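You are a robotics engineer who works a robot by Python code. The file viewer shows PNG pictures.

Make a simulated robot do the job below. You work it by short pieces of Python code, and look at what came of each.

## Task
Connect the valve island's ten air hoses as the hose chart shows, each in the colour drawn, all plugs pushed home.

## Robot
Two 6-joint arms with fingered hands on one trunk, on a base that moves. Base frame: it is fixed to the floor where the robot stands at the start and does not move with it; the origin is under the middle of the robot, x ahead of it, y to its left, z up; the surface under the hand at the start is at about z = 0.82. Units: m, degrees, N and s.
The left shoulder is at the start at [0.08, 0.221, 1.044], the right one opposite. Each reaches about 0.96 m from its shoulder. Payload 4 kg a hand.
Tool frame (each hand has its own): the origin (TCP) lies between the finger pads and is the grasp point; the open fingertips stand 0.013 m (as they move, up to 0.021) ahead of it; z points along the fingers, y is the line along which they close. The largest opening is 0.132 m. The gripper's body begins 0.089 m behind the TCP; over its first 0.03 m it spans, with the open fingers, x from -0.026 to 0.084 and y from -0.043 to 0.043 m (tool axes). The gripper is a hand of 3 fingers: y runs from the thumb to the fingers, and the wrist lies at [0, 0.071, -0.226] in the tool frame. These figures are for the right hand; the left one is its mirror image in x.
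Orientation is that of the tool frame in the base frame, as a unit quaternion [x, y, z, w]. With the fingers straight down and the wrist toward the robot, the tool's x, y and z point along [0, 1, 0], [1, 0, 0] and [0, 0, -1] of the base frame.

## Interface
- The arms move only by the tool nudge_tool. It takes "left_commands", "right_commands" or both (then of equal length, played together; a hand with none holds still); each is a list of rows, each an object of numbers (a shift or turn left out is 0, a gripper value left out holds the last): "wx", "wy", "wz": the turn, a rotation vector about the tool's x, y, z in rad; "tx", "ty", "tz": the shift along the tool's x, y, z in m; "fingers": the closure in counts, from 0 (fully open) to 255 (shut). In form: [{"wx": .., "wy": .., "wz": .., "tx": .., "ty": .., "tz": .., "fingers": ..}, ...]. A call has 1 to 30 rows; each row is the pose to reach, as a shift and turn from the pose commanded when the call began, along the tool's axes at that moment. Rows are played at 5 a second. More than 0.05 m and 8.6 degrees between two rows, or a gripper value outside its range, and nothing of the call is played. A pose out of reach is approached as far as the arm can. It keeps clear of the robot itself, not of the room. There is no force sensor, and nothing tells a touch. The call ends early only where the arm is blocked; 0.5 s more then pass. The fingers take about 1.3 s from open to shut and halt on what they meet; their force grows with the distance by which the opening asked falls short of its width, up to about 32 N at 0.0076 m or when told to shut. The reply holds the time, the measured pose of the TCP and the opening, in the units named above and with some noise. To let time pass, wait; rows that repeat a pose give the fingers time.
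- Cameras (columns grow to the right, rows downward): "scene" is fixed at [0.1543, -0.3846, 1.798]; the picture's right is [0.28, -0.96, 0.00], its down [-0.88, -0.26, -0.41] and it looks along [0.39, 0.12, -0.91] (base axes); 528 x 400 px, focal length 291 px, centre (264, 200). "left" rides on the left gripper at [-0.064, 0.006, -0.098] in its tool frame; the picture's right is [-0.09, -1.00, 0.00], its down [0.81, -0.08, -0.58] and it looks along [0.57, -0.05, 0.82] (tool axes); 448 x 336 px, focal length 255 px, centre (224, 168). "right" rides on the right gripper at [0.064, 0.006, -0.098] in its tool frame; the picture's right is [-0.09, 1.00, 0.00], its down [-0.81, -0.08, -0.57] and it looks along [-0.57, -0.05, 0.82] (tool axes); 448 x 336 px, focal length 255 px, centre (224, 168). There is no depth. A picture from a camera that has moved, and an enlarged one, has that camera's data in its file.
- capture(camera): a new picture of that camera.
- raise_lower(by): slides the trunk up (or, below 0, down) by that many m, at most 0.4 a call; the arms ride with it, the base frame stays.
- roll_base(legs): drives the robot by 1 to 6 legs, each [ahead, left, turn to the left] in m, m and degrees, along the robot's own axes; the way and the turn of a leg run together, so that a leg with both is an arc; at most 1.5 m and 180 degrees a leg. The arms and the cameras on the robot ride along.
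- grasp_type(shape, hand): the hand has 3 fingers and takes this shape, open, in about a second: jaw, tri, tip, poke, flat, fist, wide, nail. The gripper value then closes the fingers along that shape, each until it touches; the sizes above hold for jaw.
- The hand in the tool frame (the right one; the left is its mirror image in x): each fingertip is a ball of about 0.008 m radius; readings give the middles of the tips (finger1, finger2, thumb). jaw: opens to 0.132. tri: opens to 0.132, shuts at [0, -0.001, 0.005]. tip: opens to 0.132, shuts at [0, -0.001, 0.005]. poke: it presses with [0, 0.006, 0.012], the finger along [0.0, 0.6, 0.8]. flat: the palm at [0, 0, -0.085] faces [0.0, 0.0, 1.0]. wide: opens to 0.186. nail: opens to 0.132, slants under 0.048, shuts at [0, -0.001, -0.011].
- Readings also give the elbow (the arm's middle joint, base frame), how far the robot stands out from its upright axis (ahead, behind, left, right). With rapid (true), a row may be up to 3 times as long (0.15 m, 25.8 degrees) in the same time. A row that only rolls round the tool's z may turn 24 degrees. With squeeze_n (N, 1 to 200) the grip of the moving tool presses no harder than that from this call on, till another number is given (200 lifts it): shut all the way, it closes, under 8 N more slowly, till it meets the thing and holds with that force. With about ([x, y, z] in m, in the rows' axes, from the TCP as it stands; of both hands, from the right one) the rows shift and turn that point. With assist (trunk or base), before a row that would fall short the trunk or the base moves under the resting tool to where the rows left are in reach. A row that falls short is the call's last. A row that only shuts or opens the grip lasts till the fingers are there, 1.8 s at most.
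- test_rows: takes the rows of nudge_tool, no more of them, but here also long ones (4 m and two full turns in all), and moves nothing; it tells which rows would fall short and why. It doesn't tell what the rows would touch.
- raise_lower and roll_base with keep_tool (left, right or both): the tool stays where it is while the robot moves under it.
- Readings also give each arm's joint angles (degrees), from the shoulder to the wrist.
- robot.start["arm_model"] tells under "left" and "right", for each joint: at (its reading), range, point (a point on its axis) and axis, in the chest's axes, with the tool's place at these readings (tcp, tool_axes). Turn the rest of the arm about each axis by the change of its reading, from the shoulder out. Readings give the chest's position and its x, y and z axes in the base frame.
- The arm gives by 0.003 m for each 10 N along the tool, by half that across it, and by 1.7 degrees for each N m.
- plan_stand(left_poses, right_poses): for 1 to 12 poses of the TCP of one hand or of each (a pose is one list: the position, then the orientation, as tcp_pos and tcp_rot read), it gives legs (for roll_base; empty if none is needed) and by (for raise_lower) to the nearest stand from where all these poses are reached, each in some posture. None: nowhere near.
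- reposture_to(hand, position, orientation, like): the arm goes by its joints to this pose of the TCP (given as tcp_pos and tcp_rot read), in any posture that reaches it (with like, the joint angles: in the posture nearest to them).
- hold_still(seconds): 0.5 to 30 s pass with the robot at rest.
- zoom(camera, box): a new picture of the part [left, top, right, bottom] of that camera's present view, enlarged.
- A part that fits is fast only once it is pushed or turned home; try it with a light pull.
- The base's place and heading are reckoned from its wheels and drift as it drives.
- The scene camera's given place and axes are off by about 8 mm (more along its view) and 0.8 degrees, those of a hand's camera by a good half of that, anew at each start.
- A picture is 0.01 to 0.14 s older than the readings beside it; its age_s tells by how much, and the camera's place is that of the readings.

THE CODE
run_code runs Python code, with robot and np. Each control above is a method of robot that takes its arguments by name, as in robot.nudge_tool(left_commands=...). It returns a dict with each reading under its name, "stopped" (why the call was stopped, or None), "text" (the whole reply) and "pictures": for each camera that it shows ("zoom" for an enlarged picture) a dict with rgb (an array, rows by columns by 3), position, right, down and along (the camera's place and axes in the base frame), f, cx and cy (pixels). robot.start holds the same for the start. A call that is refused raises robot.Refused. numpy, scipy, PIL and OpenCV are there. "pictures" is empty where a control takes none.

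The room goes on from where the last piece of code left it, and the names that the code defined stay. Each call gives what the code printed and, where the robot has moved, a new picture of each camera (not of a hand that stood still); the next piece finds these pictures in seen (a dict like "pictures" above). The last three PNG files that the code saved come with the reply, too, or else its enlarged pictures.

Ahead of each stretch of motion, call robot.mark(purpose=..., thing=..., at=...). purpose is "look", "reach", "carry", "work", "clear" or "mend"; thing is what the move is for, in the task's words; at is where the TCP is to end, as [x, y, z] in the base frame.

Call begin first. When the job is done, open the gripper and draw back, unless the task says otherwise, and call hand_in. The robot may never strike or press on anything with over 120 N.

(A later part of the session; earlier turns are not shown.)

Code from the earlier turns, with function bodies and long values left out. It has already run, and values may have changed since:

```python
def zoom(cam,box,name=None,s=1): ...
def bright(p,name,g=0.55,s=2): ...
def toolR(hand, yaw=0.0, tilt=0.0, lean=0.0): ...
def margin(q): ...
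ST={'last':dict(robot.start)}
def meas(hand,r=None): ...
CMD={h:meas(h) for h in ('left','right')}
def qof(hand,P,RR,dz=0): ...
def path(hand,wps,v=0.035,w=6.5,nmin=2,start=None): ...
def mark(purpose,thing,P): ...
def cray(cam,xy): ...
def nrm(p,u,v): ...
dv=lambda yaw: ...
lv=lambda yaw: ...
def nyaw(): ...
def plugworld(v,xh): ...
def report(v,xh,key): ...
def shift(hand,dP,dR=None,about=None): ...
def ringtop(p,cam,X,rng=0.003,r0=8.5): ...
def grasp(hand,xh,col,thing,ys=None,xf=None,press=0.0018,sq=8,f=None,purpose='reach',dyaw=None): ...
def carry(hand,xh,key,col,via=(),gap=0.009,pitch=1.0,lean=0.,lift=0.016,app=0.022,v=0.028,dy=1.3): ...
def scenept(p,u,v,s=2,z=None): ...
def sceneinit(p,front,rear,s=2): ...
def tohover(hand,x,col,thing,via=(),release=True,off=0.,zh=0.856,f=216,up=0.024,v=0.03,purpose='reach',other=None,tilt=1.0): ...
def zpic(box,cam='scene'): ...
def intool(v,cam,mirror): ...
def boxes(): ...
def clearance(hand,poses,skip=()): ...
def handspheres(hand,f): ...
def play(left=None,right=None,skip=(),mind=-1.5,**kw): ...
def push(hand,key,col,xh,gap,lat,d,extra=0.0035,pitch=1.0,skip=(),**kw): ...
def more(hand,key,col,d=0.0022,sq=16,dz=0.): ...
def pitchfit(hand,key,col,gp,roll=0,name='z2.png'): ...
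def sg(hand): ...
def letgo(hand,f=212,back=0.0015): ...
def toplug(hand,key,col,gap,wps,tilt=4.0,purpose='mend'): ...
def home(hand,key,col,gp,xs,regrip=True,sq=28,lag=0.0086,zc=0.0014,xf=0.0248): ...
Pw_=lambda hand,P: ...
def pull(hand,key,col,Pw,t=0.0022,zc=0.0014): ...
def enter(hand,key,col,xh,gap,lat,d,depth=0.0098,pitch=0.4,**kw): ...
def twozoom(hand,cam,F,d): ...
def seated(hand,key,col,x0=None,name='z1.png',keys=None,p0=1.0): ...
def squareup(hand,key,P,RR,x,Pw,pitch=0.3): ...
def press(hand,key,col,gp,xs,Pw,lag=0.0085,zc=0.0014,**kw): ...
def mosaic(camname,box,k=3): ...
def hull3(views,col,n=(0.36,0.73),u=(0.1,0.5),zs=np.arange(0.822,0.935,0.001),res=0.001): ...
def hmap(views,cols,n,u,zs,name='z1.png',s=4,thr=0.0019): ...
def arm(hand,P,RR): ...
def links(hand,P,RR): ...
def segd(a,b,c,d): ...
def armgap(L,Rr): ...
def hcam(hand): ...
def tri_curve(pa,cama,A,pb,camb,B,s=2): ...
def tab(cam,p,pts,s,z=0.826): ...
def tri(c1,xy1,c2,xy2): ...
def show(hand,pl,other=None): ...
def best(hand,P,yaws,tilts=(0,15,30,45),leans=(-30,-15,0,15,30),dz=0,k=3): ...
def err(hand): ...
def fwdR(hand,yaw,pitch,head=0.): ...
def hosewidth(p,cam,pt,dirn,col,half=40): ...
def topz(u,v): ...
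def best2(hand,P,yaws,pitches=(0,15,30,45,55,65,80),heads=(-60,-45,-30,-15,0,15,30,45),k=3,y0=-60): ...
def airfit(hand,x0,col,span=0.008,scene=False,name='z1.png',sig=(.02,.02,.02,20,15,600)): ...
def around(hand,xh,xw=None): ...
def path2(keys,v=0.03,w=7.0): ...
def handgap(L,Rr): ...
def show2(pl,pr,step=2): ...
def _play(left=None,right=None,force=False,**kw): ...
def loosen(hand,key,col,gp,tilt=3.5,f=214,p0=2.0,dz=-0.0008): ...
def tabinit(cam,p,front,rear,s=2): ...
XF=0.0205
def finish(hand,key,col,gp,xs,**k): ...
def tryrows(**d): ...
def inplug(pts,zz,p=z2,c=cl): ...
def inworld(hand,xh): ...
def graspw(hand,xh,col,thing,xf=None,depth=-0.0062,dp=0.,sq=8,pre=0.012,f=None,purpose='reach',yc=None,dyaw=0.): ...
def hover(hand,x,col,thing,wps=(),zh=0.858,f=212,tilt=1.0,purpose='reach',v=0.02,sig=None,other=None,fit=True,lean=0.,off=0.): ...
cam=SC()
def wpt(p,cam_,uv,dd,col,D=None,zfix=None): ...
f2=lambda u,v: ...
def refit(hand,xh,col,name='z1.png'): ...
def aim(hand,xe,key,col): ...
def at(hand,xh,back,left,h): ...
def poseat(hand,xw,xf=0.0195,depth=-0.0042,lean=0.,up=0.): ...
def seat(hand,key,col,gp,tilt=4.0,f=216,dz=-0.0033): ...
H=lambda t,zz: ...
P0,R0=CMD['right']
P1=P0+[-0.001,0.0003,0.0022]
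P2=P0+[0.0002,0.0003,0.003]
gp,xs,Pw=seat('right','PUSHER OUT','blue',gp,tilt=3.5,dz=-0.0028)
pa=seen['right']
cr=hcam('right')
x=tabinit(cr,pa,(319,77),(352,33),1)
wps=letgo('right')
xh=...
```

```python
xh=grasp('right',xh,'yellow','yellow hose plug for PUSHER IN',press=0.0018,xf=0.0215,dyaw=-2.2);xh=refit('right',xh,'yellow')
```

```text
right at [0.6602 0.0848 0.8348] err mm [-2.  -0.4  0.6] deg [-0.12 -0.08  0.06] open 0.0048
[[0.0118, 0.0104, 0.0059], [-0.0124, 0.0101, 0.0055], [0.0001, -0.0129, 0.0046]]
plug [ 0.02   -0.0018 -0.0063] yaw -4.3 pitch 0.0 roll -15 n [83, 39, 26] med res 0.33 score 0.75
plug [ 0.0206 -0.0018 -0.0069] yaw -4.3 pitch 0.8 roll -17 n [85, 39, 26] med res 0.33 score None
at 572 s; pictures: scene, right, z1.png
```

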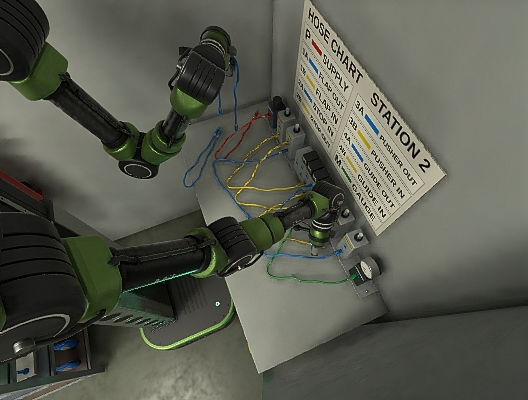

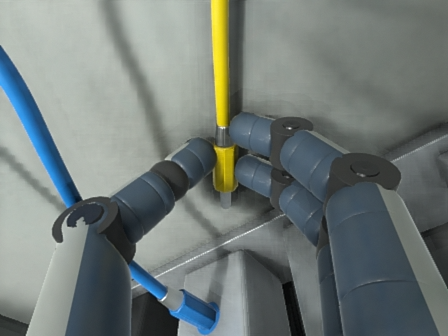

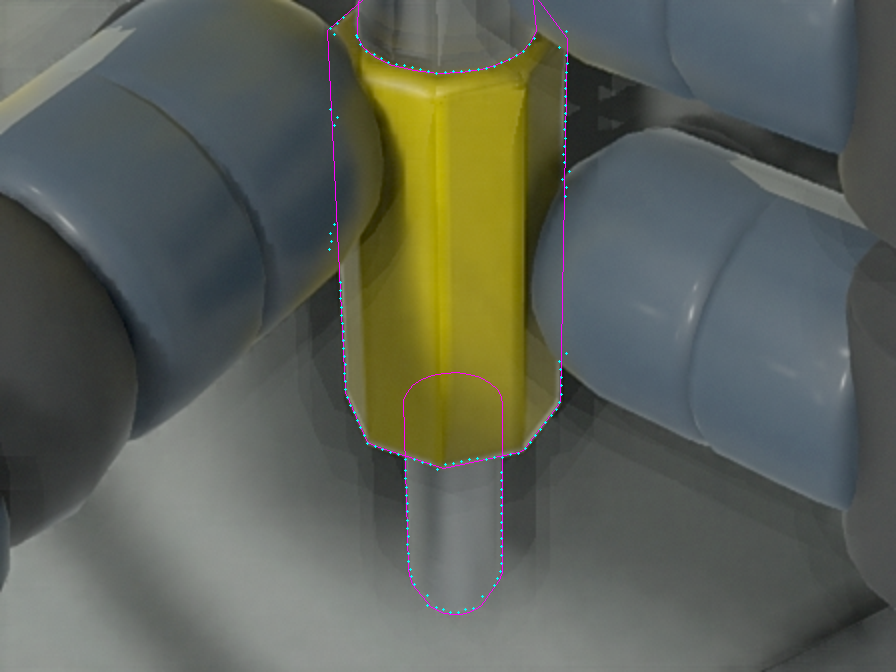

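```python
via=[([0.659,0.078,0.885],toolR('right',-30,9)),([0.659,0.045,0.917],toolR('right',-16,8))]
xh,gap,lat,d=carry('right',xh,'PUSHER IN','yellow',via=via,dy=0.0,v=0.014,app=0.012,lift=0.014,pitch=2.0)
```

```text
right at [0.6776 0.0221 0.9208] err mm [-1.  -1.4 -0. ] deg [ 0.14 -0.05 -0.22] open 0.0049
[[0.0118, 0.0104, 0.0059], [-0.0124, 0.0101, 0.0055], [0.0001, -0.0129, 0.0046]]
plug [ 0.0213 -0.0021 -0.0072] yaw -5.4 pitch 3.3 roll -18 n [87, 44, 25] med res 0.48 score None
right {'PUSHER IN': [-1.64, -2.58, 8.546, 108]}
PUSHER IN tip gap 8.3 mm, off u -1.07 z 0.58, yaw -1.3 pitch 4.5; body gap 23.9 | hand-cmd [-1.9 -0.5  0.5]
at 576 s; pictures: scene, right, z1.png
```

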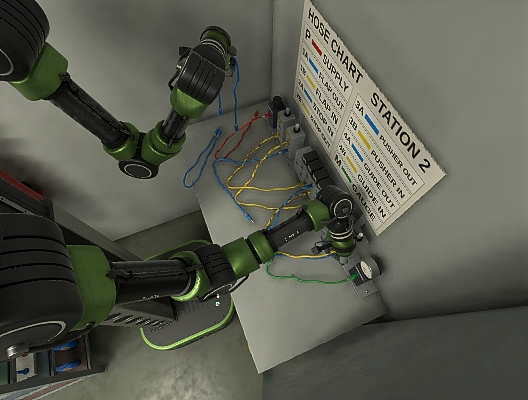

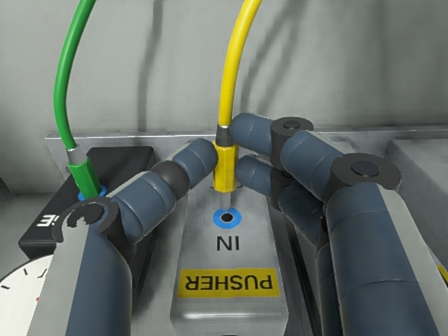

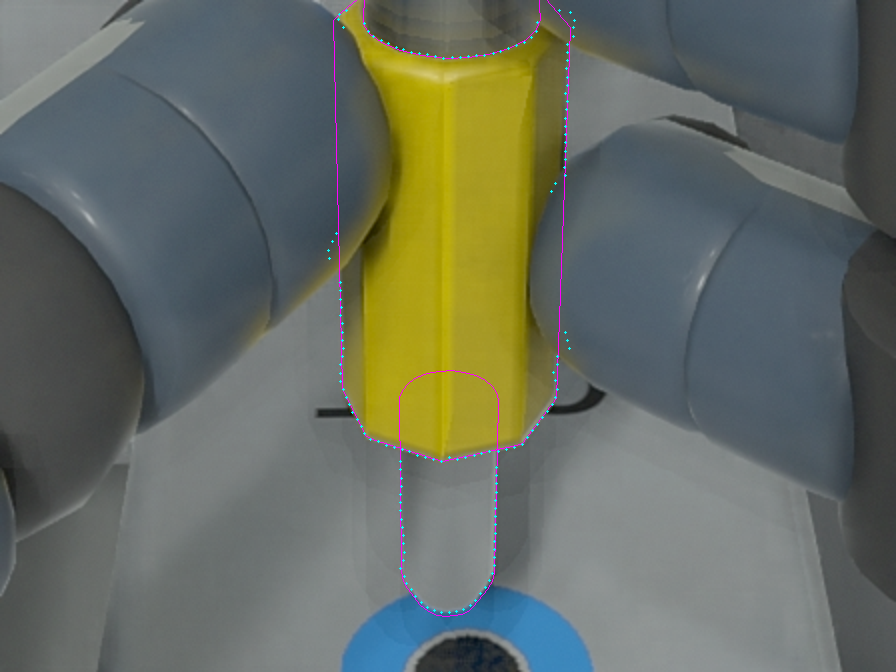

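```python
gp,xs,Pw=enter('right','PUSHER IN','yellow',xh,gap,lat,d,pitch=2.0)
if gp<0.0085: gp,xs,Pw=seat('right','PUSHER IN','yellow',gp,tilt=4.2,dz=-0.0033)
```

```text
right near: {'FLAP': 9.4, 'PUSHER': 6.0}
right at [0.6914 0.0245 0.9214] err mm [-5.5  0.9 -0.5] deg [-0.22  0.09 -0.39] open 0.0049
[[0.0118, 0.0104, 0.0059], [-0.0124, 0.0101, 0.0055], [0.0001, -0.0129, 0.0046]]
PUSHER IN body gap 9.9 mm off [ 0.7 -0.6] yaw -2.0 pitch 4.3 nfer 23 ring (8.476, 68) | in hand [20.6 -2.8 -6.5] [-7.2  5.8] hand-socket [-30.5   1.9   6.4] hand-cmd [-5.3  1.  -0.3]
at 578 s; pictures: scene, right, z1.png
```

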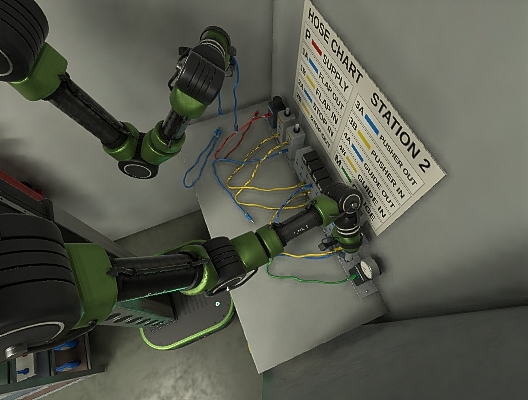

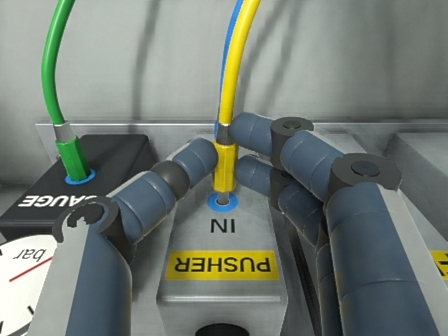

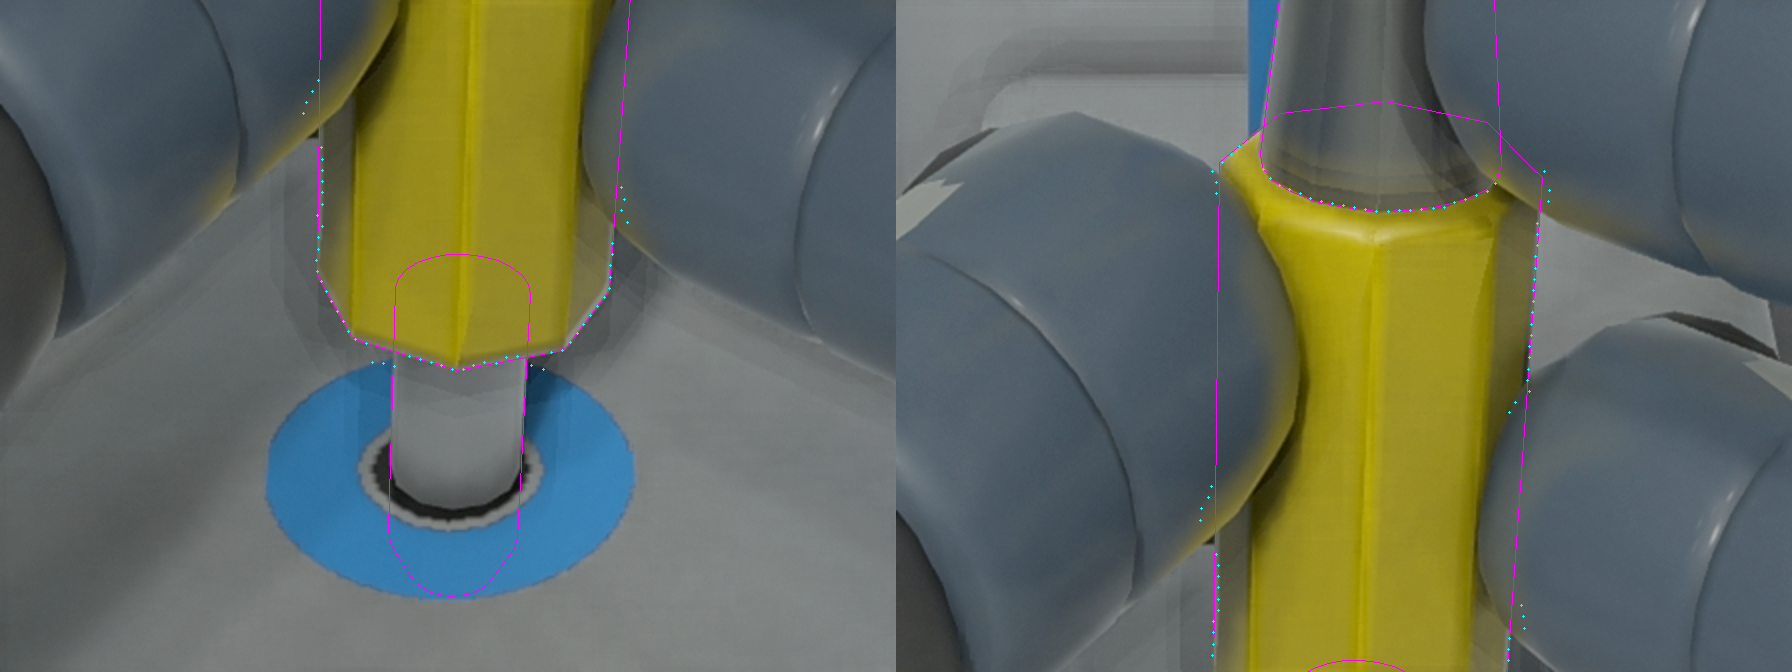

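```python
def nudgein(hand,key,col,gp,xs,fw=0.001):
    P0,R0=CMD[hand];x=ST['seat'];arm_=gp+0.003+xs[0];sq=lv(nyaw())*np.radians(x[3]-nyaw())*arm_+np.array([0,0,1.])*np.radians(x[4]-1.0)*arm_
    P1=P0+sq*0.75-dv(nyaw())*0.0008;P2=P0+sq+dv(nyaw())*fw
    mark('work',col+' hose plug into '+key,P2);play(**{hand:[(P1,R0,255),(P2,R0,255)]},mind=-4,skip=['plug '+key])
    return seated(hand,key,col)
gp,xs,Pw=nudgein('right','PUSHER IN','yellow',gp,xs,0.0012)
```

```text
right near: {'FLAP': 9.2, 'PUSHER': 4.7}
right at [0.6944 0.0233 0.9238] err mm [-3.7  0.9 -0. ] deg [-0.21  0.08 -0.24] open 0.0048
PUSHER IN body gap 6.2 mm off [ 0.1 -0.1] yaw 0.3 pitch 1.7 nfer 24 ring (8.509, 68) | in hand [21.4 -1.8 -8.4] [-5.   3.2] hand-socket [-27.4   0.2   8.8] hand-cmd [-3.4  0.5  0.2]
at 579 s; pictures: scene, right, z1.png
```

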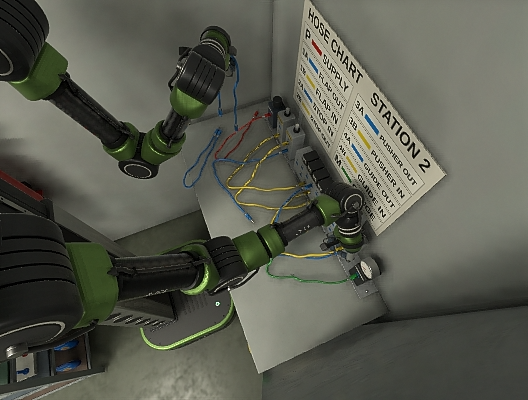

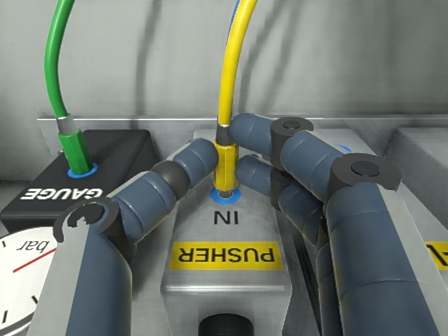

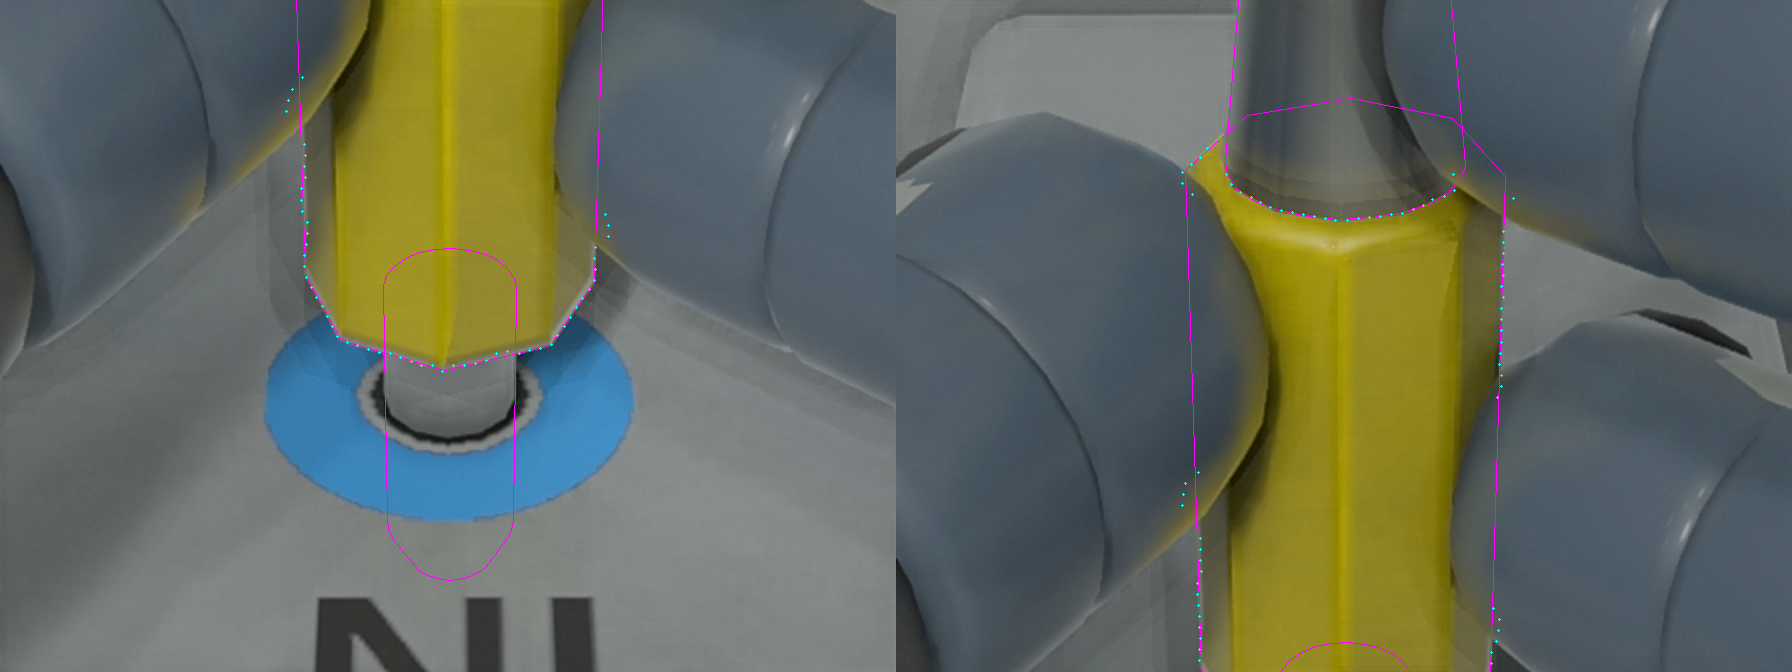

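```python
gp,xs,Pw=seat('right','PUSHER IN','yellow',gp,tilt=4.0,dz=-0.0033)
```

```text
right near: {'FLAP': 8.2, 'PUSHER': 5.1, 'dial': 14.2}
right at [0.6897 0.0232 0.9171] err mm [-3.   0.2  1.4] deg [ 0.13  0.15 -0.33] open 0.0198
PUSHER IN body gap 6.5 mm off [ 0.4 -0.6] yaw -1.9 pitch 5.5 nfer 23 ring (8.505, 68) | in hand [25.  -1.  -3.6] [-4.1  1.7] hand-socket [-31.7   0.7   1.3] hand-cmd [-2.3  0.3  0.7]
at home: {'FLAP': 10.2, 'PUSHER': 3.5}
right near: {'FLAP': 4.0, 'PUSHER': -6.5, 'dial': 13.1}
right at [0.6982 0.0219 0.918 ] err mm [-10.3  -1.4  -2. ] deg [ 0.14  0.92 -0.44] open 0.0058
[[0.0121, 0.0104, 0.0042], [-0.0125, 0.0109, 0.0048], [-0.0001, -0.012, 0.0031]]
PUSHER IN body gap -0.6 mm off [0.2 0. ] yaw -0.6 pitch 1.4 nfer 24 ring (8.548, 68) | in hand [23.8 -1.2 -4.6] [-2.8 -1.6] hand-socket [-23.4   0.7   3.3] hand-cmd [-9.9  0.1 -1.5]
right near: {'FLAP': 4.6, 'PUSHER': -5.2, 'dial': 14.1}
right at [0.697  0.0225 0.9175] err mm [-0.5 -0.9 -1.1] deg [ 0.08  0.26 -0.18] open 0.0058
PUSHER IN body gap -0.6 mm off [ 0.2 -0. ] yaw -0.9 pitch 0.9 nfer 23 ring (8.506, 68) | in hand [24.7 -1.5 -5. ] [-3.3 -2.8] hand-socket [-24.4   1.    3.4] hand-cmd [0.3 0.2 0. ]
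DONE PUSHER IN
at 587 s; pictures: scene, right, z1.png, z2.png
```

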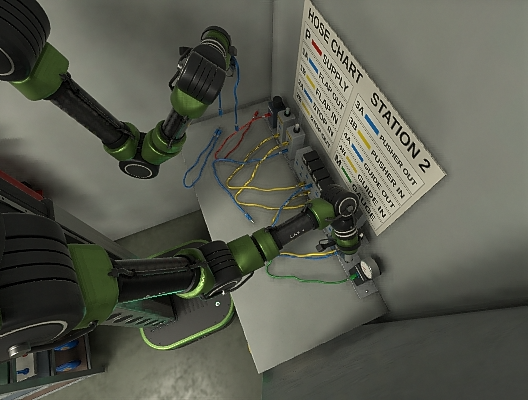

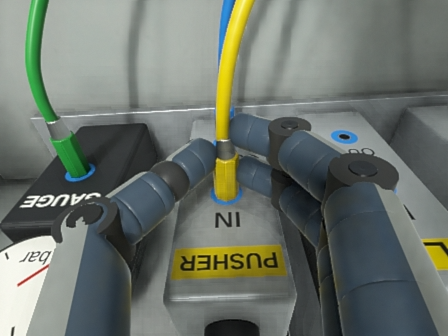

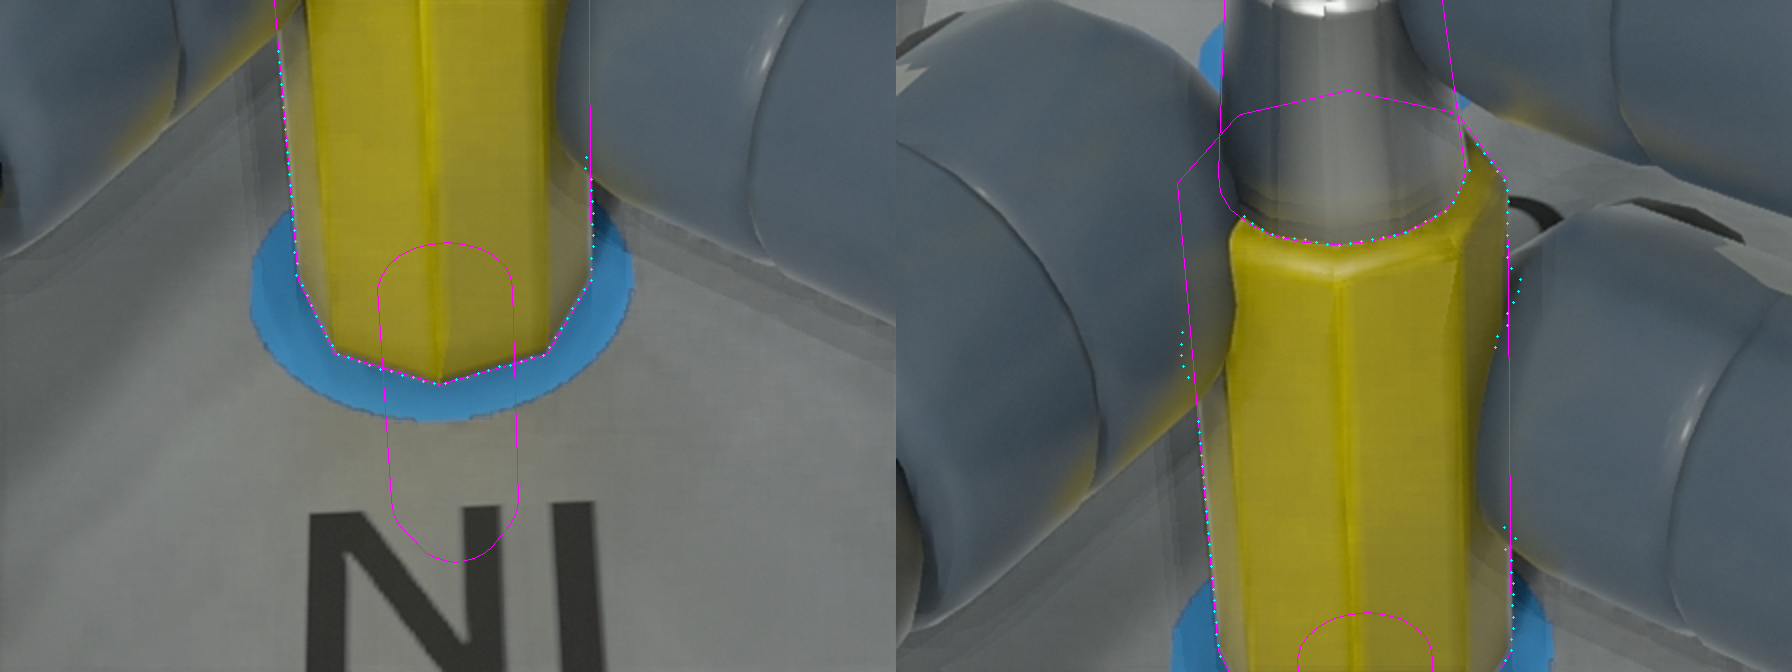

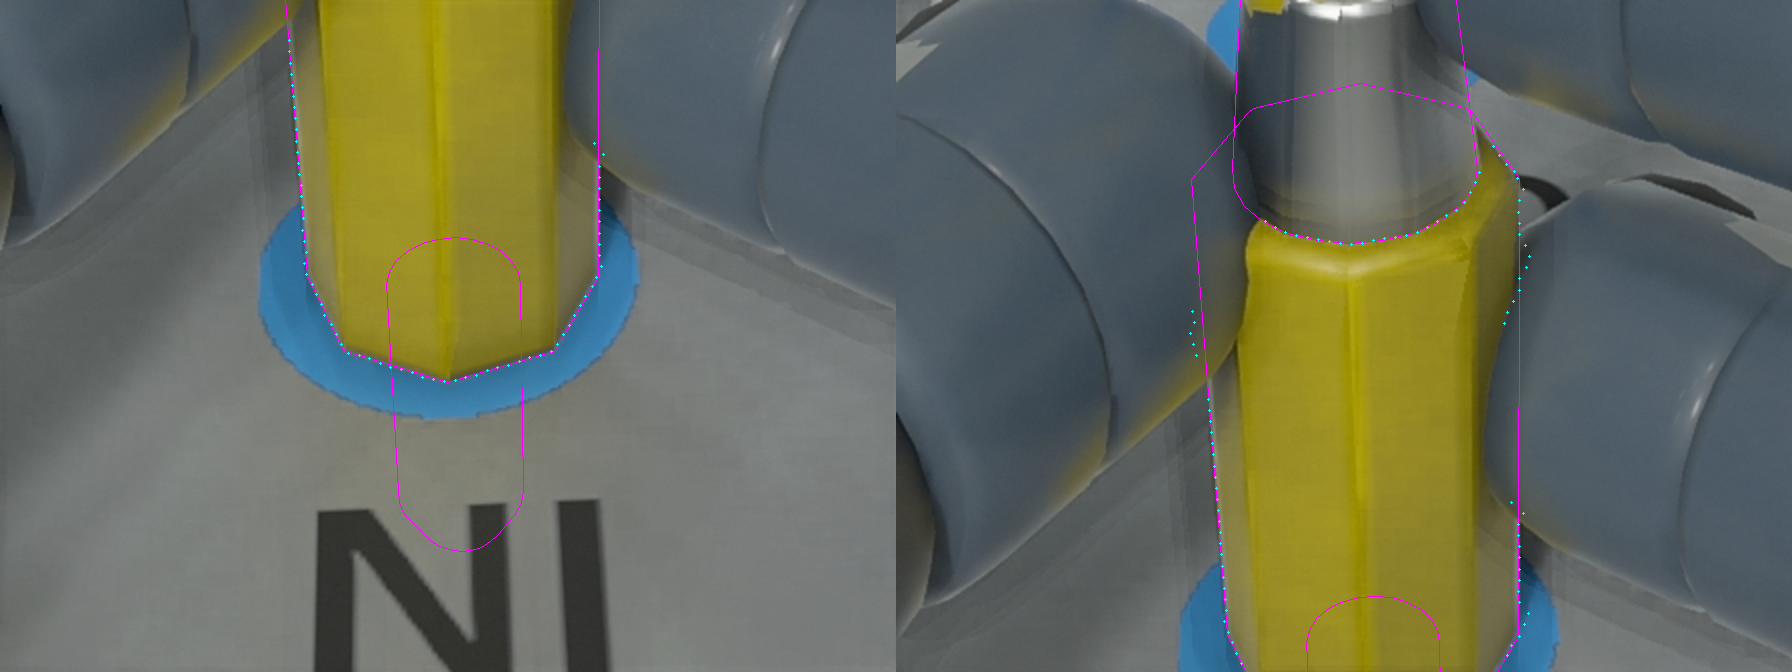

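```python
wps=letgo('right')
Pk=np.array([0.60,-0.08,0.98])
pl=path('right',wps+[([0.66,0.0,0.975],toolR('right',2,8),212,0.03),(Pk,toolR('right',10,10),212,0.03)])
mark('clear','plug pushed home',Pk);r=play(right=pl)
z=zoom('scene',[170,120,370,330]);bright(z,'z1.png',0.7,2)
z2=zoom('scene',[195,60,275,150]);bright(z2,'z2.png',0.7,2)
```

```text
right near: {'FLAP': 8.8, 'PUSHER': 3.2, 'plug PUSHER IN': 3.8}
right at [0.6965 0.0227 0.9191] err mm [-2.4 -0.7  0.5] deg [ 0.08  0.26 -0.18] open 0.024
right near: {'FLAP': 9.0, 'PUSHER': 3.4, 'plug PUSHER IN': 3.8}
right at [ 0.5965 -0.0798  0.9808] err mm [-3.5  0.2  0.8] deg [ 0.07  0.26 -0.22] open 0.0231
at 591 s; pictures: scene, right, z1.png, z2.png
```

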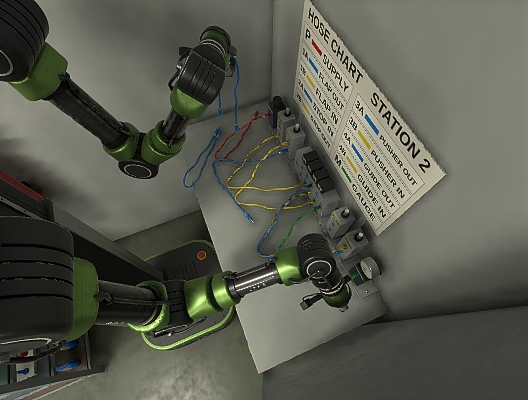

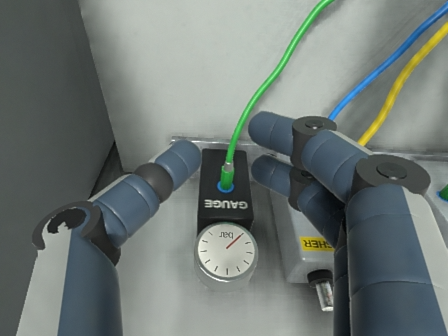

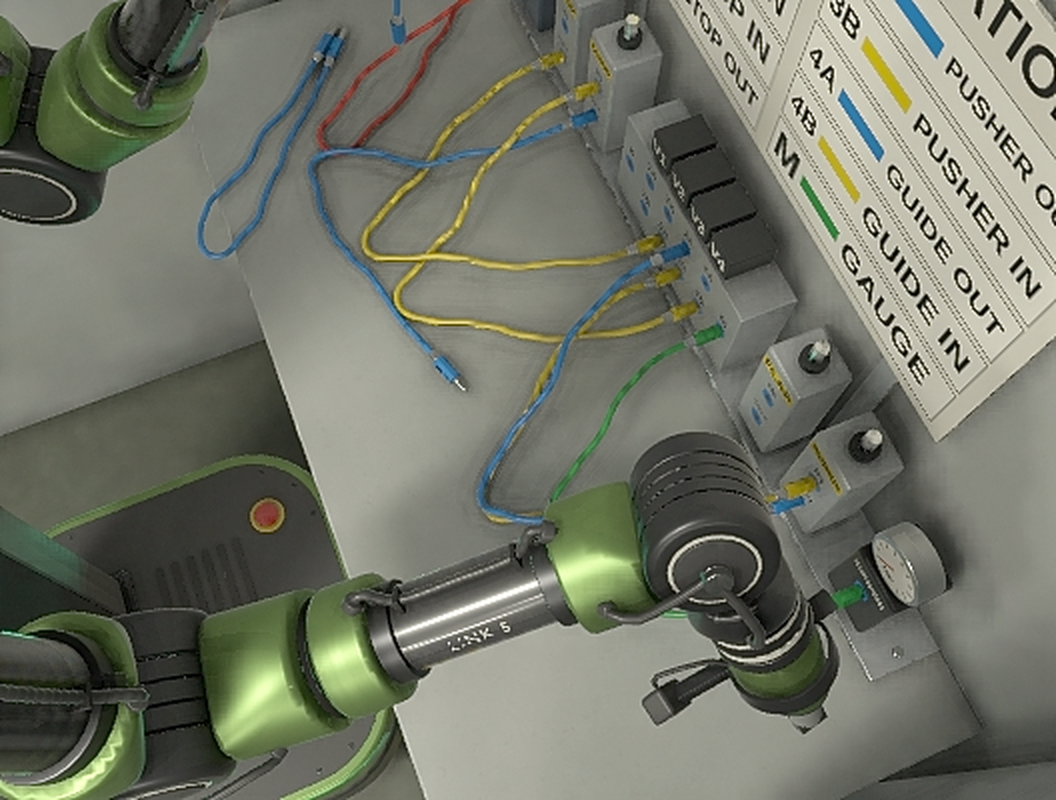

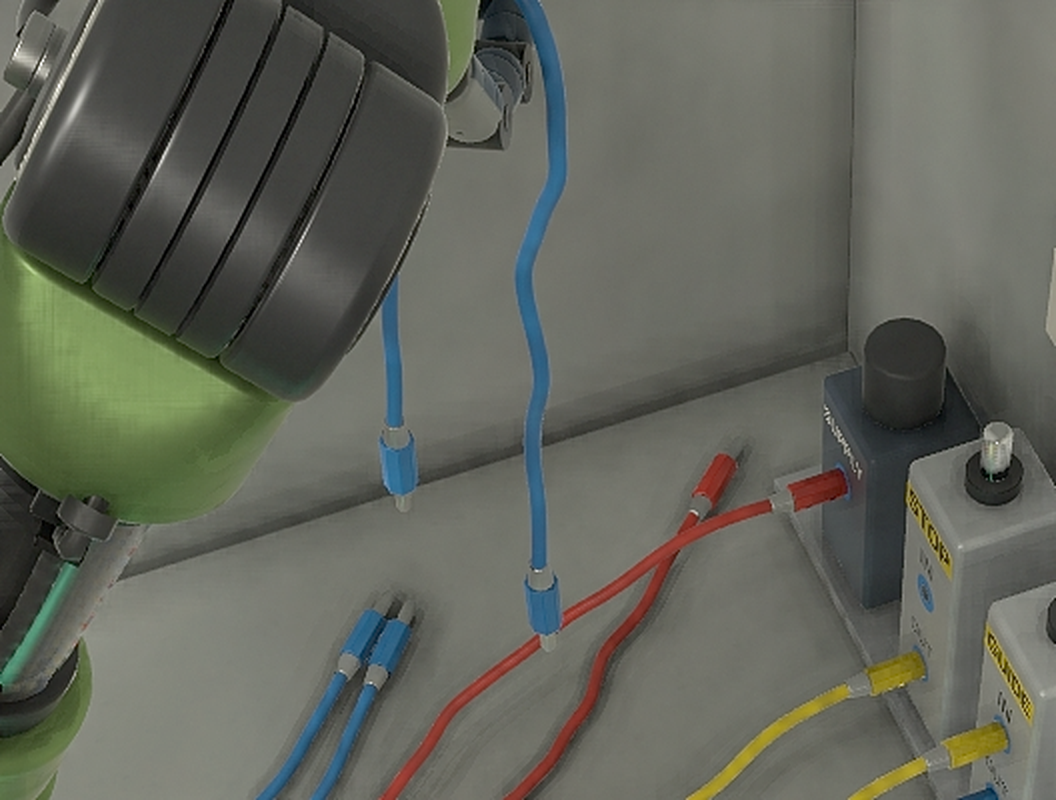

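```python
P0,R0=meas('left');d0=(R0@toolR('left').T)[:,0];nr=np.cross(d0,[0,0,1.]);print(P0,d0)
for uv in ((403,508),(548,648),(397,428),(541,570)):
    o,dd=cray(cam,nrm(z2,uv[0]/2,uv[1]/2));t=(P0-o)@nr/(dd@nr);X=o+t*dd;print(X.round(3),'along',round((X-P0)@d0,3),'dz',round(X[2]-P0[2],3))
print('B4');tab(cam,z,[(315,165),(320,215),(345,252),(375,290),(400,318),(432,355),(452,377),(465,390)],2,0.826)
print('others');tab(cam,z,[(215,256),(240,245),(262,215),(398,300),(365,240),(483,495),(245,275),(290,400),(340,540)],2,0.824)
```

```text
[0.5586 0.5188 1.2759] [ 0.8619 -0.5065  0.0258]
[0.515 0.545 1.052] along -0.057 dz -0.224
[0.556 0.52  0.978] along -0.011 dz -0.298
[0.518 0.543 1.094] along -0.052 dz -0.182
[0.557 0.52  1.025] along -0.008 dz -0.251
B4
(315, 165) [0.45  0.534 0.826]
(320, 215) [0.435 0.476 0.826]
(345, 252) [0.444 0.426 0.826]
(375, 290) [0.457 0.374 0.826]
(400, 318) [0.469 0.337 0.826]
(432, 355) [0.483 0.288 0.826]
(452, 377) [0.493 0.26  0.826]
(465, 390) [0.499 0.243 0.826]
others
(215, 256) [0.324 0.474 0.824]
(240, 245) [0.35  0.476 0.824]
(262, 215) [0.381 0.5   0.824]
(398, 300) [0.474 0.356 0.824]
(365, 240) [0.468 0.432 0.824]
(483, 495) [0.476 0.144 0.824]
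(245, 275) [0.345 0.441 0.824]
(290, 400) [0.344 0.299 0.824]
(340, 540) [0.344 0.156 0.824]
at 591 s; pictures: none, as the robot has not moved
```

```python
for P in ([0.42,0.43,1.17],[0.42,0.41,1.11],[0.42,0.35,1.03],[0.42,0.26,0.94],[0.42,0.16,0.86]):
    best2('left',P,(-60,-45,-30,-15),y0=-30,k=3,pitches=(0,10,20,30,45,60),heads=(-60,-30,0,30,45,60,75,90))
print('right picks');
for dz in (-0.05,0,0.05,0.09):
    print(dz,[round(margin(qof('right',np.array(P),toolR('right',y,t),dz))) for P,y,t in (([0.41,0.41,0.836],90,1),([0.41,0.41,0.86],90,1),([0.50,0.39,0.93],65,10),([0.6,0.28,0.96],35,10),([0.37,0.35,0.836],95,1))],
      [round(margin(qof('left',np.array(P),toolR('left',y,t),dz))) for P,y,t in (([0.41,0.41,0.836],90,1),([0.37,0.35,0.836],95,1),([0.485,0.28,0.836],-70,1),([0.71,0.221,0.92],0,3),([0.71,0.335,0.87],0,3),([0.71,0.335,0.92],0,3),([0.71,0.373,0.895],0,3),([0.71,0.533,0.92],0,3))])
```

```text
[0.42, 0.43, 1.17]
   ((15, -60, 60, 60, [-62.0, -18.0, 132.0, -101.0, -100.0, -142.0]), 0.24)
   ((11, -60, 60, 45, [-66.0, -25.0, 136.0, -103.0, -98.0, -126.0]), 0.26)
   ((11, -60, 60, 75, [-57.0, -11.0, 128.0, -98.0, -104.0, -156.0]), 0.23)
[0.42, 0.41, 1.11]
   ((13, -60, 45, 45, [-63.0, -23.0, 134.0, -88.0, -100.0, -121.0]), 0.26)
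   ((15, -60, 60, 30, [-72.0, -30.0, 129.0, -102.0, -100.0, -100.0]), 0.27)
   ((13, -60, 60, 45, [-68.0, -24.0, 125.0, -102.0, -102.0, -117.0]), 0.24)
[0.42, 0.35, 1.03]
   ((12, -60, 0, 0, [-38.0, -16.0, 135.0, -37.0, -100.0, -124.0]), 0.32)
   ((12, -45, 10, 0, [-45.0, -18.0, 135.0, -49.0, -103.0, -104.0]), 0.3)
   ((12, -60, 0, -30, [-38.0, -16.0, 135.0, -37.0, -100.0, -124.0]), 0.32)
[0.42, 0.26, 0.94]
   ((19, -60, 0, 0, [-51.0, -10.0, 114.0, -40.0, -96.0, -106.0]), 0.22)
   ((13, -45, 10, 0, [-57.0, -10.0, 113.0, -49.0, -102.0, -86.0]), 0.2)
   ((19, -60, 0, -30, [-51.0, -10.0, 114.0, -40.0, -96.0, -106.0]), 0.22)
[0.42, 0.16, 0.86]
   ((15, -45, 0, 0, [-60.0, 6.0, 84.0, -39.0, -100.0, -78.0]), 0.12)
   ((24, -60, 0, 0, [-60.0, 3.0, 88.0, -40.0, -91.0, -90.0]), 0.13)
   ((15, -45, 0, -30, [-60.0, 6.0, 84.0, -39.0, -100.0, -78.0]), 0.12)
right picks
-0.05 [38, 35, 25, 14, 39] [-20, -15, 40, 9, 16, 9, 13, 18]
0 [42, 42, 32, 20, 41] [-11, -7, 47, 20, 24, 16, 20, 25]
0.05 [42, 42, 38, 26, 41] [-3, 1, 54, -99, -99, 24, 30, 32]
0.09 [42, 42, 44, 32, 41] [4, 8, 59, -99, -99, -99, -99, 39]
at 591 s; pictures: none, as the robot has not moved
```

```python
for Pr,Rr_ in (([0.60,-0.08,0.98],toolR('right',10,10)),([0.62,-0.13,0.98],toolR('right',-15,15)),([0.55,-0.13,0.98],toolR('right',-15,20)),([0.5,-0.13,0.98],toolR('right',0,20,-10)),([0.45,-0.12,0.95],toolR('right',20,10,0))):
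    print(Pr,round(margin(qof('right',np.array(Pr),Rr_))),[round(armgap((np.array([0.42,u,0.86]),toolR('left',y,1)),(np.array(Pr),Rr_)),2) for u,y in ((0.16,-45),(0.19,-45),(0.19,-60))],clearance('right',[(np.array(Pr),Rr_,212)]))
for P in ([0.47,0.46,1.22],[0.425,0.43,1.16],[0.425,0.41,1.10],[0.425,0.36,1.03]):
    best2('left',P,(-50,-45),y0=-45,k=3,pitches=(0,10,20,30,40,50,60,70),heads=(0,30,45,60,75,90))
```

```text
[0.6, -0.08, 0.98] 27 [np.float64(0.13), np.float64(0.15), np.float64(0.16)] {}
[0.62, -0.13, 0.98] 20 [np.float64(0.13), np.float64(0.16), np.float64(0.17)] {}
[0.55, -0.13, 0.98] 24 [np.float64(0.14), np.float64(0.17), np.float64(0.18)] {}
[0.5, -0.13, 0.98] 25 [np.float64(0.14), np.float64(0.17), np.float64(0.18)] {}
[0.45, -0.12, 0.95] 23 [np.float64(0.17), np.float64(0.2), np.float64(0.21)] {}
[0.47, 0.46, 1.22]
   ((13, -45, 50, 75, [-43.0, -2.0, 134.0, -94.0, -100.0, -155.0]), 0.3)
   ((12, -45, 60, 60, [-48.0, -12.0, 135.0, -102.0, -93.0, -137.0]), 0.28)
   ((17, -45, 60, 75, [-45.0, -5.0, 130.0, -102.0, -97.0, -152.0]), 0.27)
[0.425, 0.43, 1.16]
   ((13, -50, 60, 45, [-64.0, -23.0, 133.0, -105.0, -102.0, -117.0]), 0.25)
   ((12, -50, 60, 60, [-60.0, -17.0, 128.0, -104.0, -103.0, -132.0]), 0.24)
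   ((13, -50, 70, 30, [-69.0, -31.0, 131.0, -112.0, -102.0, -95.0]), 0.28)
[0.425, 0.41, 1.1]
   ((13, -50, 50, 30, [-66.0, -28.0, 132.0, -93.0, -102.0, -97.0]), 0.27)
   ((12, -45, 60, 0, [-69.0, -42.0, 135.0, -91.0, -96.0, -55.0]), 0.34)
   ((12, -50, 60, 0, [-69.0, -43.0, 135.0, -93.0, -94.0, -58.0]), 0.34)
[0.425, 0.36, 1.03]
   ((12, -45, 10, 0, [-43.0, -19.0, 135.0, -48.0, -101.0, -106.0]), 0.32)
   ((13, -50, 10, 30, [-45.0, -17.0, 133.0, -51.0, -102.0, -112.0]), 0.3)
   ((14, -50, 20, 30, [-53.0, -19.0, 131.0, -62.0, -101.0, -105.0]), 0.27)
at 591 s; pictures: none, as the robot has not moved
```

```python
pl=path('left',[([0.49,0.485,1.24],fwdR('left',-41,47,66),255,0.018),([0.43,0.455,1.19],fwdR('left',-45,53,58),255,0.016),([0.42,0.45,1.15],fwdR('left',-45,48,48),255,0.012)])
show('left',pl[::2]+pl[-1:]);t=tryrows(left=pl);print(t[:30])
if t.startswith('every'):
    mark('carry','blue hose (lay it in the front strip)',[0.42,0.17,0.85]);r=play(left=pl)
```

```text
[0.554 0.517 1.272] [ -24.    9.  138.  -81.  -93. -146.] 9 {}
[0.526 0.503 1.26 ] [ -30.    4.  139.  -84.  -93. -148.] 8 {}
[0.497 0.489 1.245] [ -36.   -1.  140.  -88.  -95. -150.] 7 {}
[0.47  0.475 1.227] [ -42.   -7.  141.  -93.  -96. -146.] 6 {}
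[0.444 0.462 1.208] [ -50.  -13.  140.  -97.  -99. -139.] 7 {}
[0.429 0.454 1.187] [ -55.  -17.  139. -100. -102. -133.] 8 {}
[0.422 0.451 1.165] [ -57.  -21.  139.  -97. -104. -124.] 8 {}
[0.42 0.45 1.15] [ -58.  -23.  139.  -94. -104. -118.] 8 {}
[0.42 0.45 1.15] [ -58.  -23.  139.  -94. -104. -118.] 8 {}
every row is in reach
left fin
left at [0.4195 0.4501 1.1519] err mm [-0.5  0.1  1.9] deg [ 0.1  -0.03 -0.11] open 0.0001
at 595 s; pictures: scene, left
```

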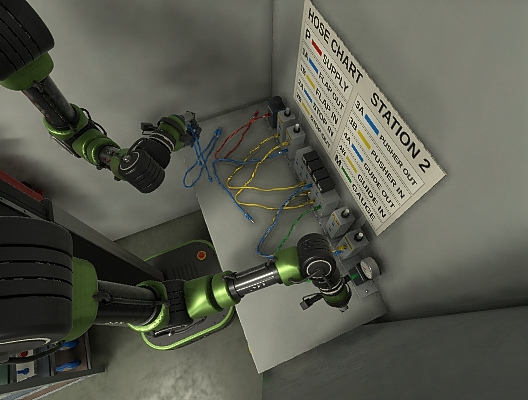

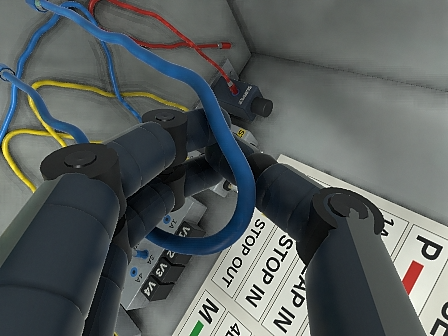

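```python
import time
time.sleep(3)
z=zoom('scene',[172,115,252,205]);bright(z,'z1.png',0.7,2)
za=zoom('left',[0,0,130,110]);bright(za,'z2.png',0.7,2);cl=hcam('left')
```

```text
at 601 s; pictures: z1.png, z2.png
```

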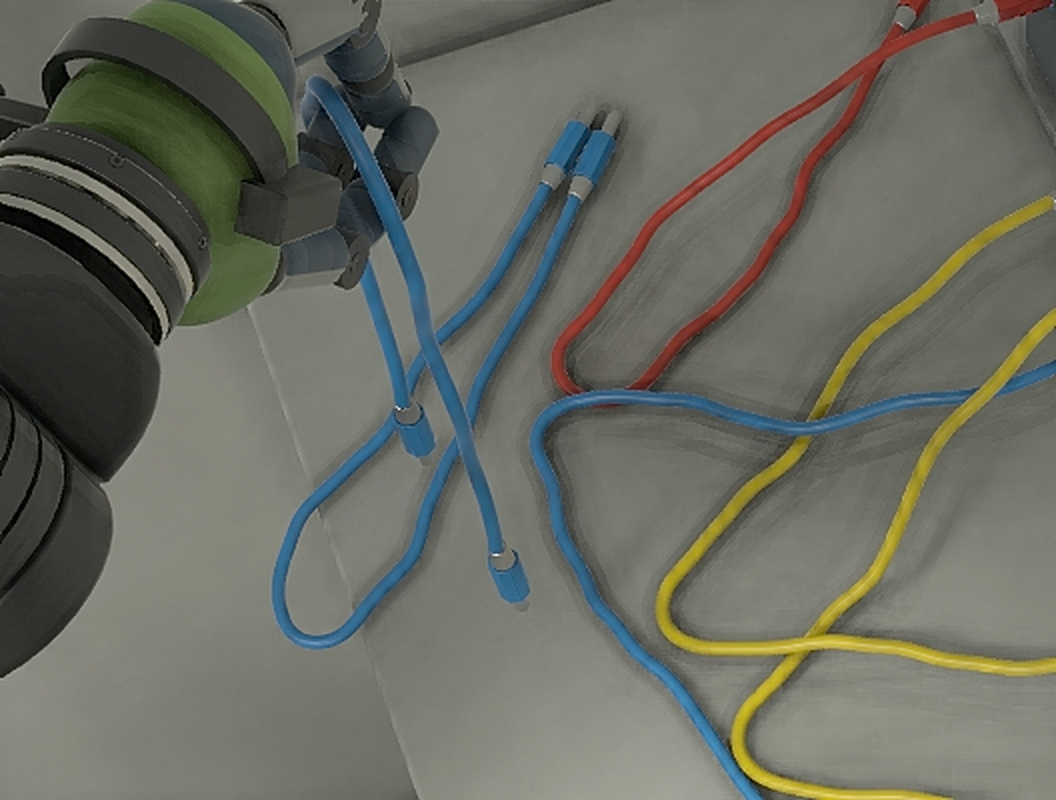

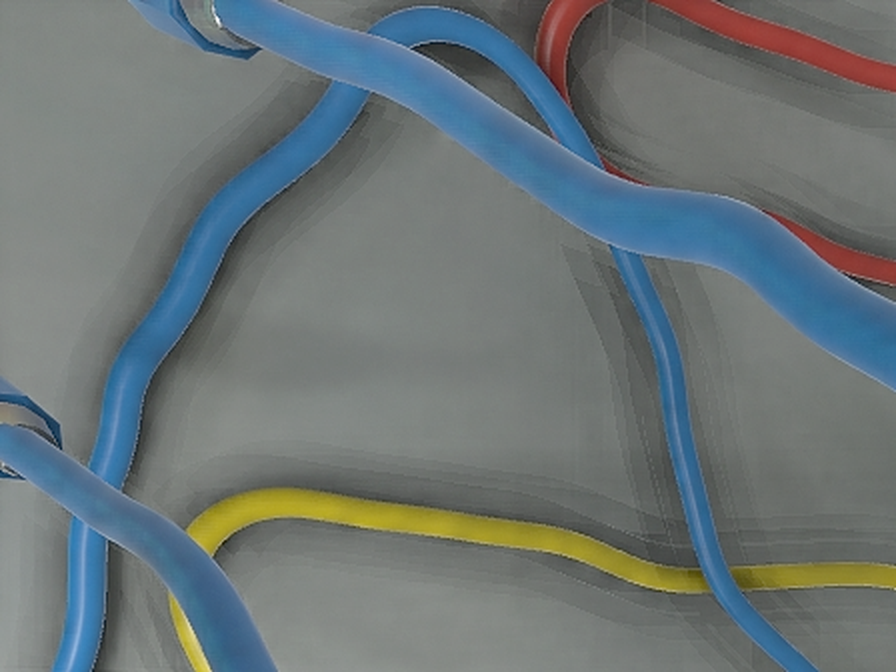

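```python
print(tri(cam,nrm(z,502/2,553/2),cl,nrm(za,15/2,445/2)),tri(cam,nrm(z,406/2,408/2),cl,nrm(za,232/2,18/2)),meas('left')[0])
```

```text
(array([0.4082, 0.4248, 0.918 ]), np.float64(0.0032078517028618823)) (array([0.3945, 0.4883, 0.9409]), np.float64(0.0014929086316657516)) [0.4195 0.4501 1.1519]
at 601 s; pictures: none, as the robot has not moved
```

```python
pl=path('left',[([0.427,0.452,1.108],fwdR('left',-45,42,42),255,0.01),([0.397,0.402,1.082],fwdR('left',-47,40,38),255,0.011),([0.397,0.315,0.995],fwdR('left',-50,18,22),255,0.018),([0.40,0.215,0.905],fwdR('left',-55,4,0),255,0.018),([0.402,0.145,0.852],fwdR('left',-60,0,0),255,0.014)])
for Pr,Rr_ in (([0.45,-0.12,0.95],toolR('right',20,10,0)),([0.43,-0.13,0.95],toolR('right',45,10,0)),([0.42,-0.13,0.95],toolR('right',70,5,0))):
    print(round(margin(qof('right',np.array(Pr),Rr_))),round(armgap(pl[-1],(np.array(Pr),Rr_)),2),clearance('right',[(np.array(Pr),Rr_,212)]),np.round(links('right',np.array(Pr),Rr_),2).tolist())
show('left',pl[::3]+pl[-1:]);print(tryrows(left=pl)[:200])
```

```text
24 0.16 {} [[0.16, 0.03, 1.49], [0.07, 0.07, 1.13], [0.39, -0.07, 1.17], [0.43, -0.13, 1.05], [0.45, -0.12, 0.95]]
5 0.19 {} [[0.16, 0.03, 1.49], [0.07, 0.09, 1.13], [0.35, -0.11, 1.17], [0.42, -0.14, 1.05], [0.43, -0.13, 0.95]]
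11 0.19 {'rwall': 10.3} [[0.16, 0.03, 1.49], [0.08, 0.09, 1.13], [0.35, -0.12, 1.17], [0.42, -0.14, 1.05], [0.42, -0.13, 0.95]]
[0.422 0.451 1.145] [ -57.  -24.  139.  -93. -103. -117.] 8 {}
[0.427 0.452 1.117] [ -54.  -26.  138.  -87. -101. -110.] 9 {}
[0.42  0.445 1.099] [ -56.  -27.  137.  -85. -102. -106.] 10 {}
[0.4   0.414 1.088] [ -65.  -26.  135.  -86. -109. -104.] 6 {}
[0.397 0.381 1.065] [ -66.  -23.  133.  -79. -110. -102.] 5 {}
[0.397 0.343 1.024] [ -64.  -20.  128.  -68. -108.  -97.] 7 {}
[0.397 0.304 0.984] [ -62.  -17.  123.  -58. -105.  -93.] 10 {}
[0.398 0.263 0.947] [ -61.  -12.  115.  -51. -102.  -91.] 13 {}
[0.4   0.224 0.913] [-61.  -8. 106. -45. -99. -90.] 16 {}
[0.401 0.189 0.885] [-62.  -3.  97. -42. -96. -88.] 19 {}
[0.402 0.157 0.86 ] [-63.   2.  88. -40. -93. -87.] 22 {}
[0.402 0.145 0.852] [-63.   4.  85. -40. -92. -86.] 23 {}
every row is in reach
left fingertips at the last pose, as now bent (base frame): [[0.367, -0.207, 0.848], [0.357, -0.229, 0.849], [0.368, -0.221, 0.85]]
at 605 s; pictures: scene
```

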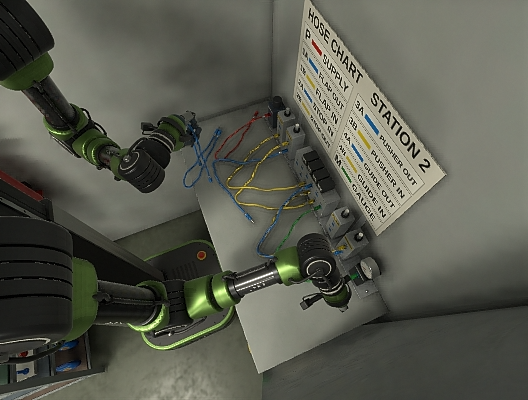

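```python
pr_=path('right',[([0.45,-0.125,0.955],toolR('right',26,12,0),212,0.02)])
print(len(pl),len(pr_),min(margin(qof('right',a[0],a[1])) for a in pr_),armgap(pl[-1],pr_[-1]))
mark('carry','blue hose (lay it in the front strip)',pl[-1][0]);r=play(left=pl,right=pr_)
z=zoom('scene',[172,130,302,260]);bright(z,'z1.png',0.7,2)
```

```text
33 10 22.49759564641674 0.17413866760183863
left at [0.3993 0.1463 0.8528] err mm [-2.7  1.3  0.8] deg [0.12 0.11 0.06] open 0.0001
right at [ 0.4467 -0.1245  0.9571] err mm [-3.3  0.5  2.1] deg [ 0.08  0.05 -0.21] open 0.0231
at 615 s; pictures: scene, right, left, z1.png
```

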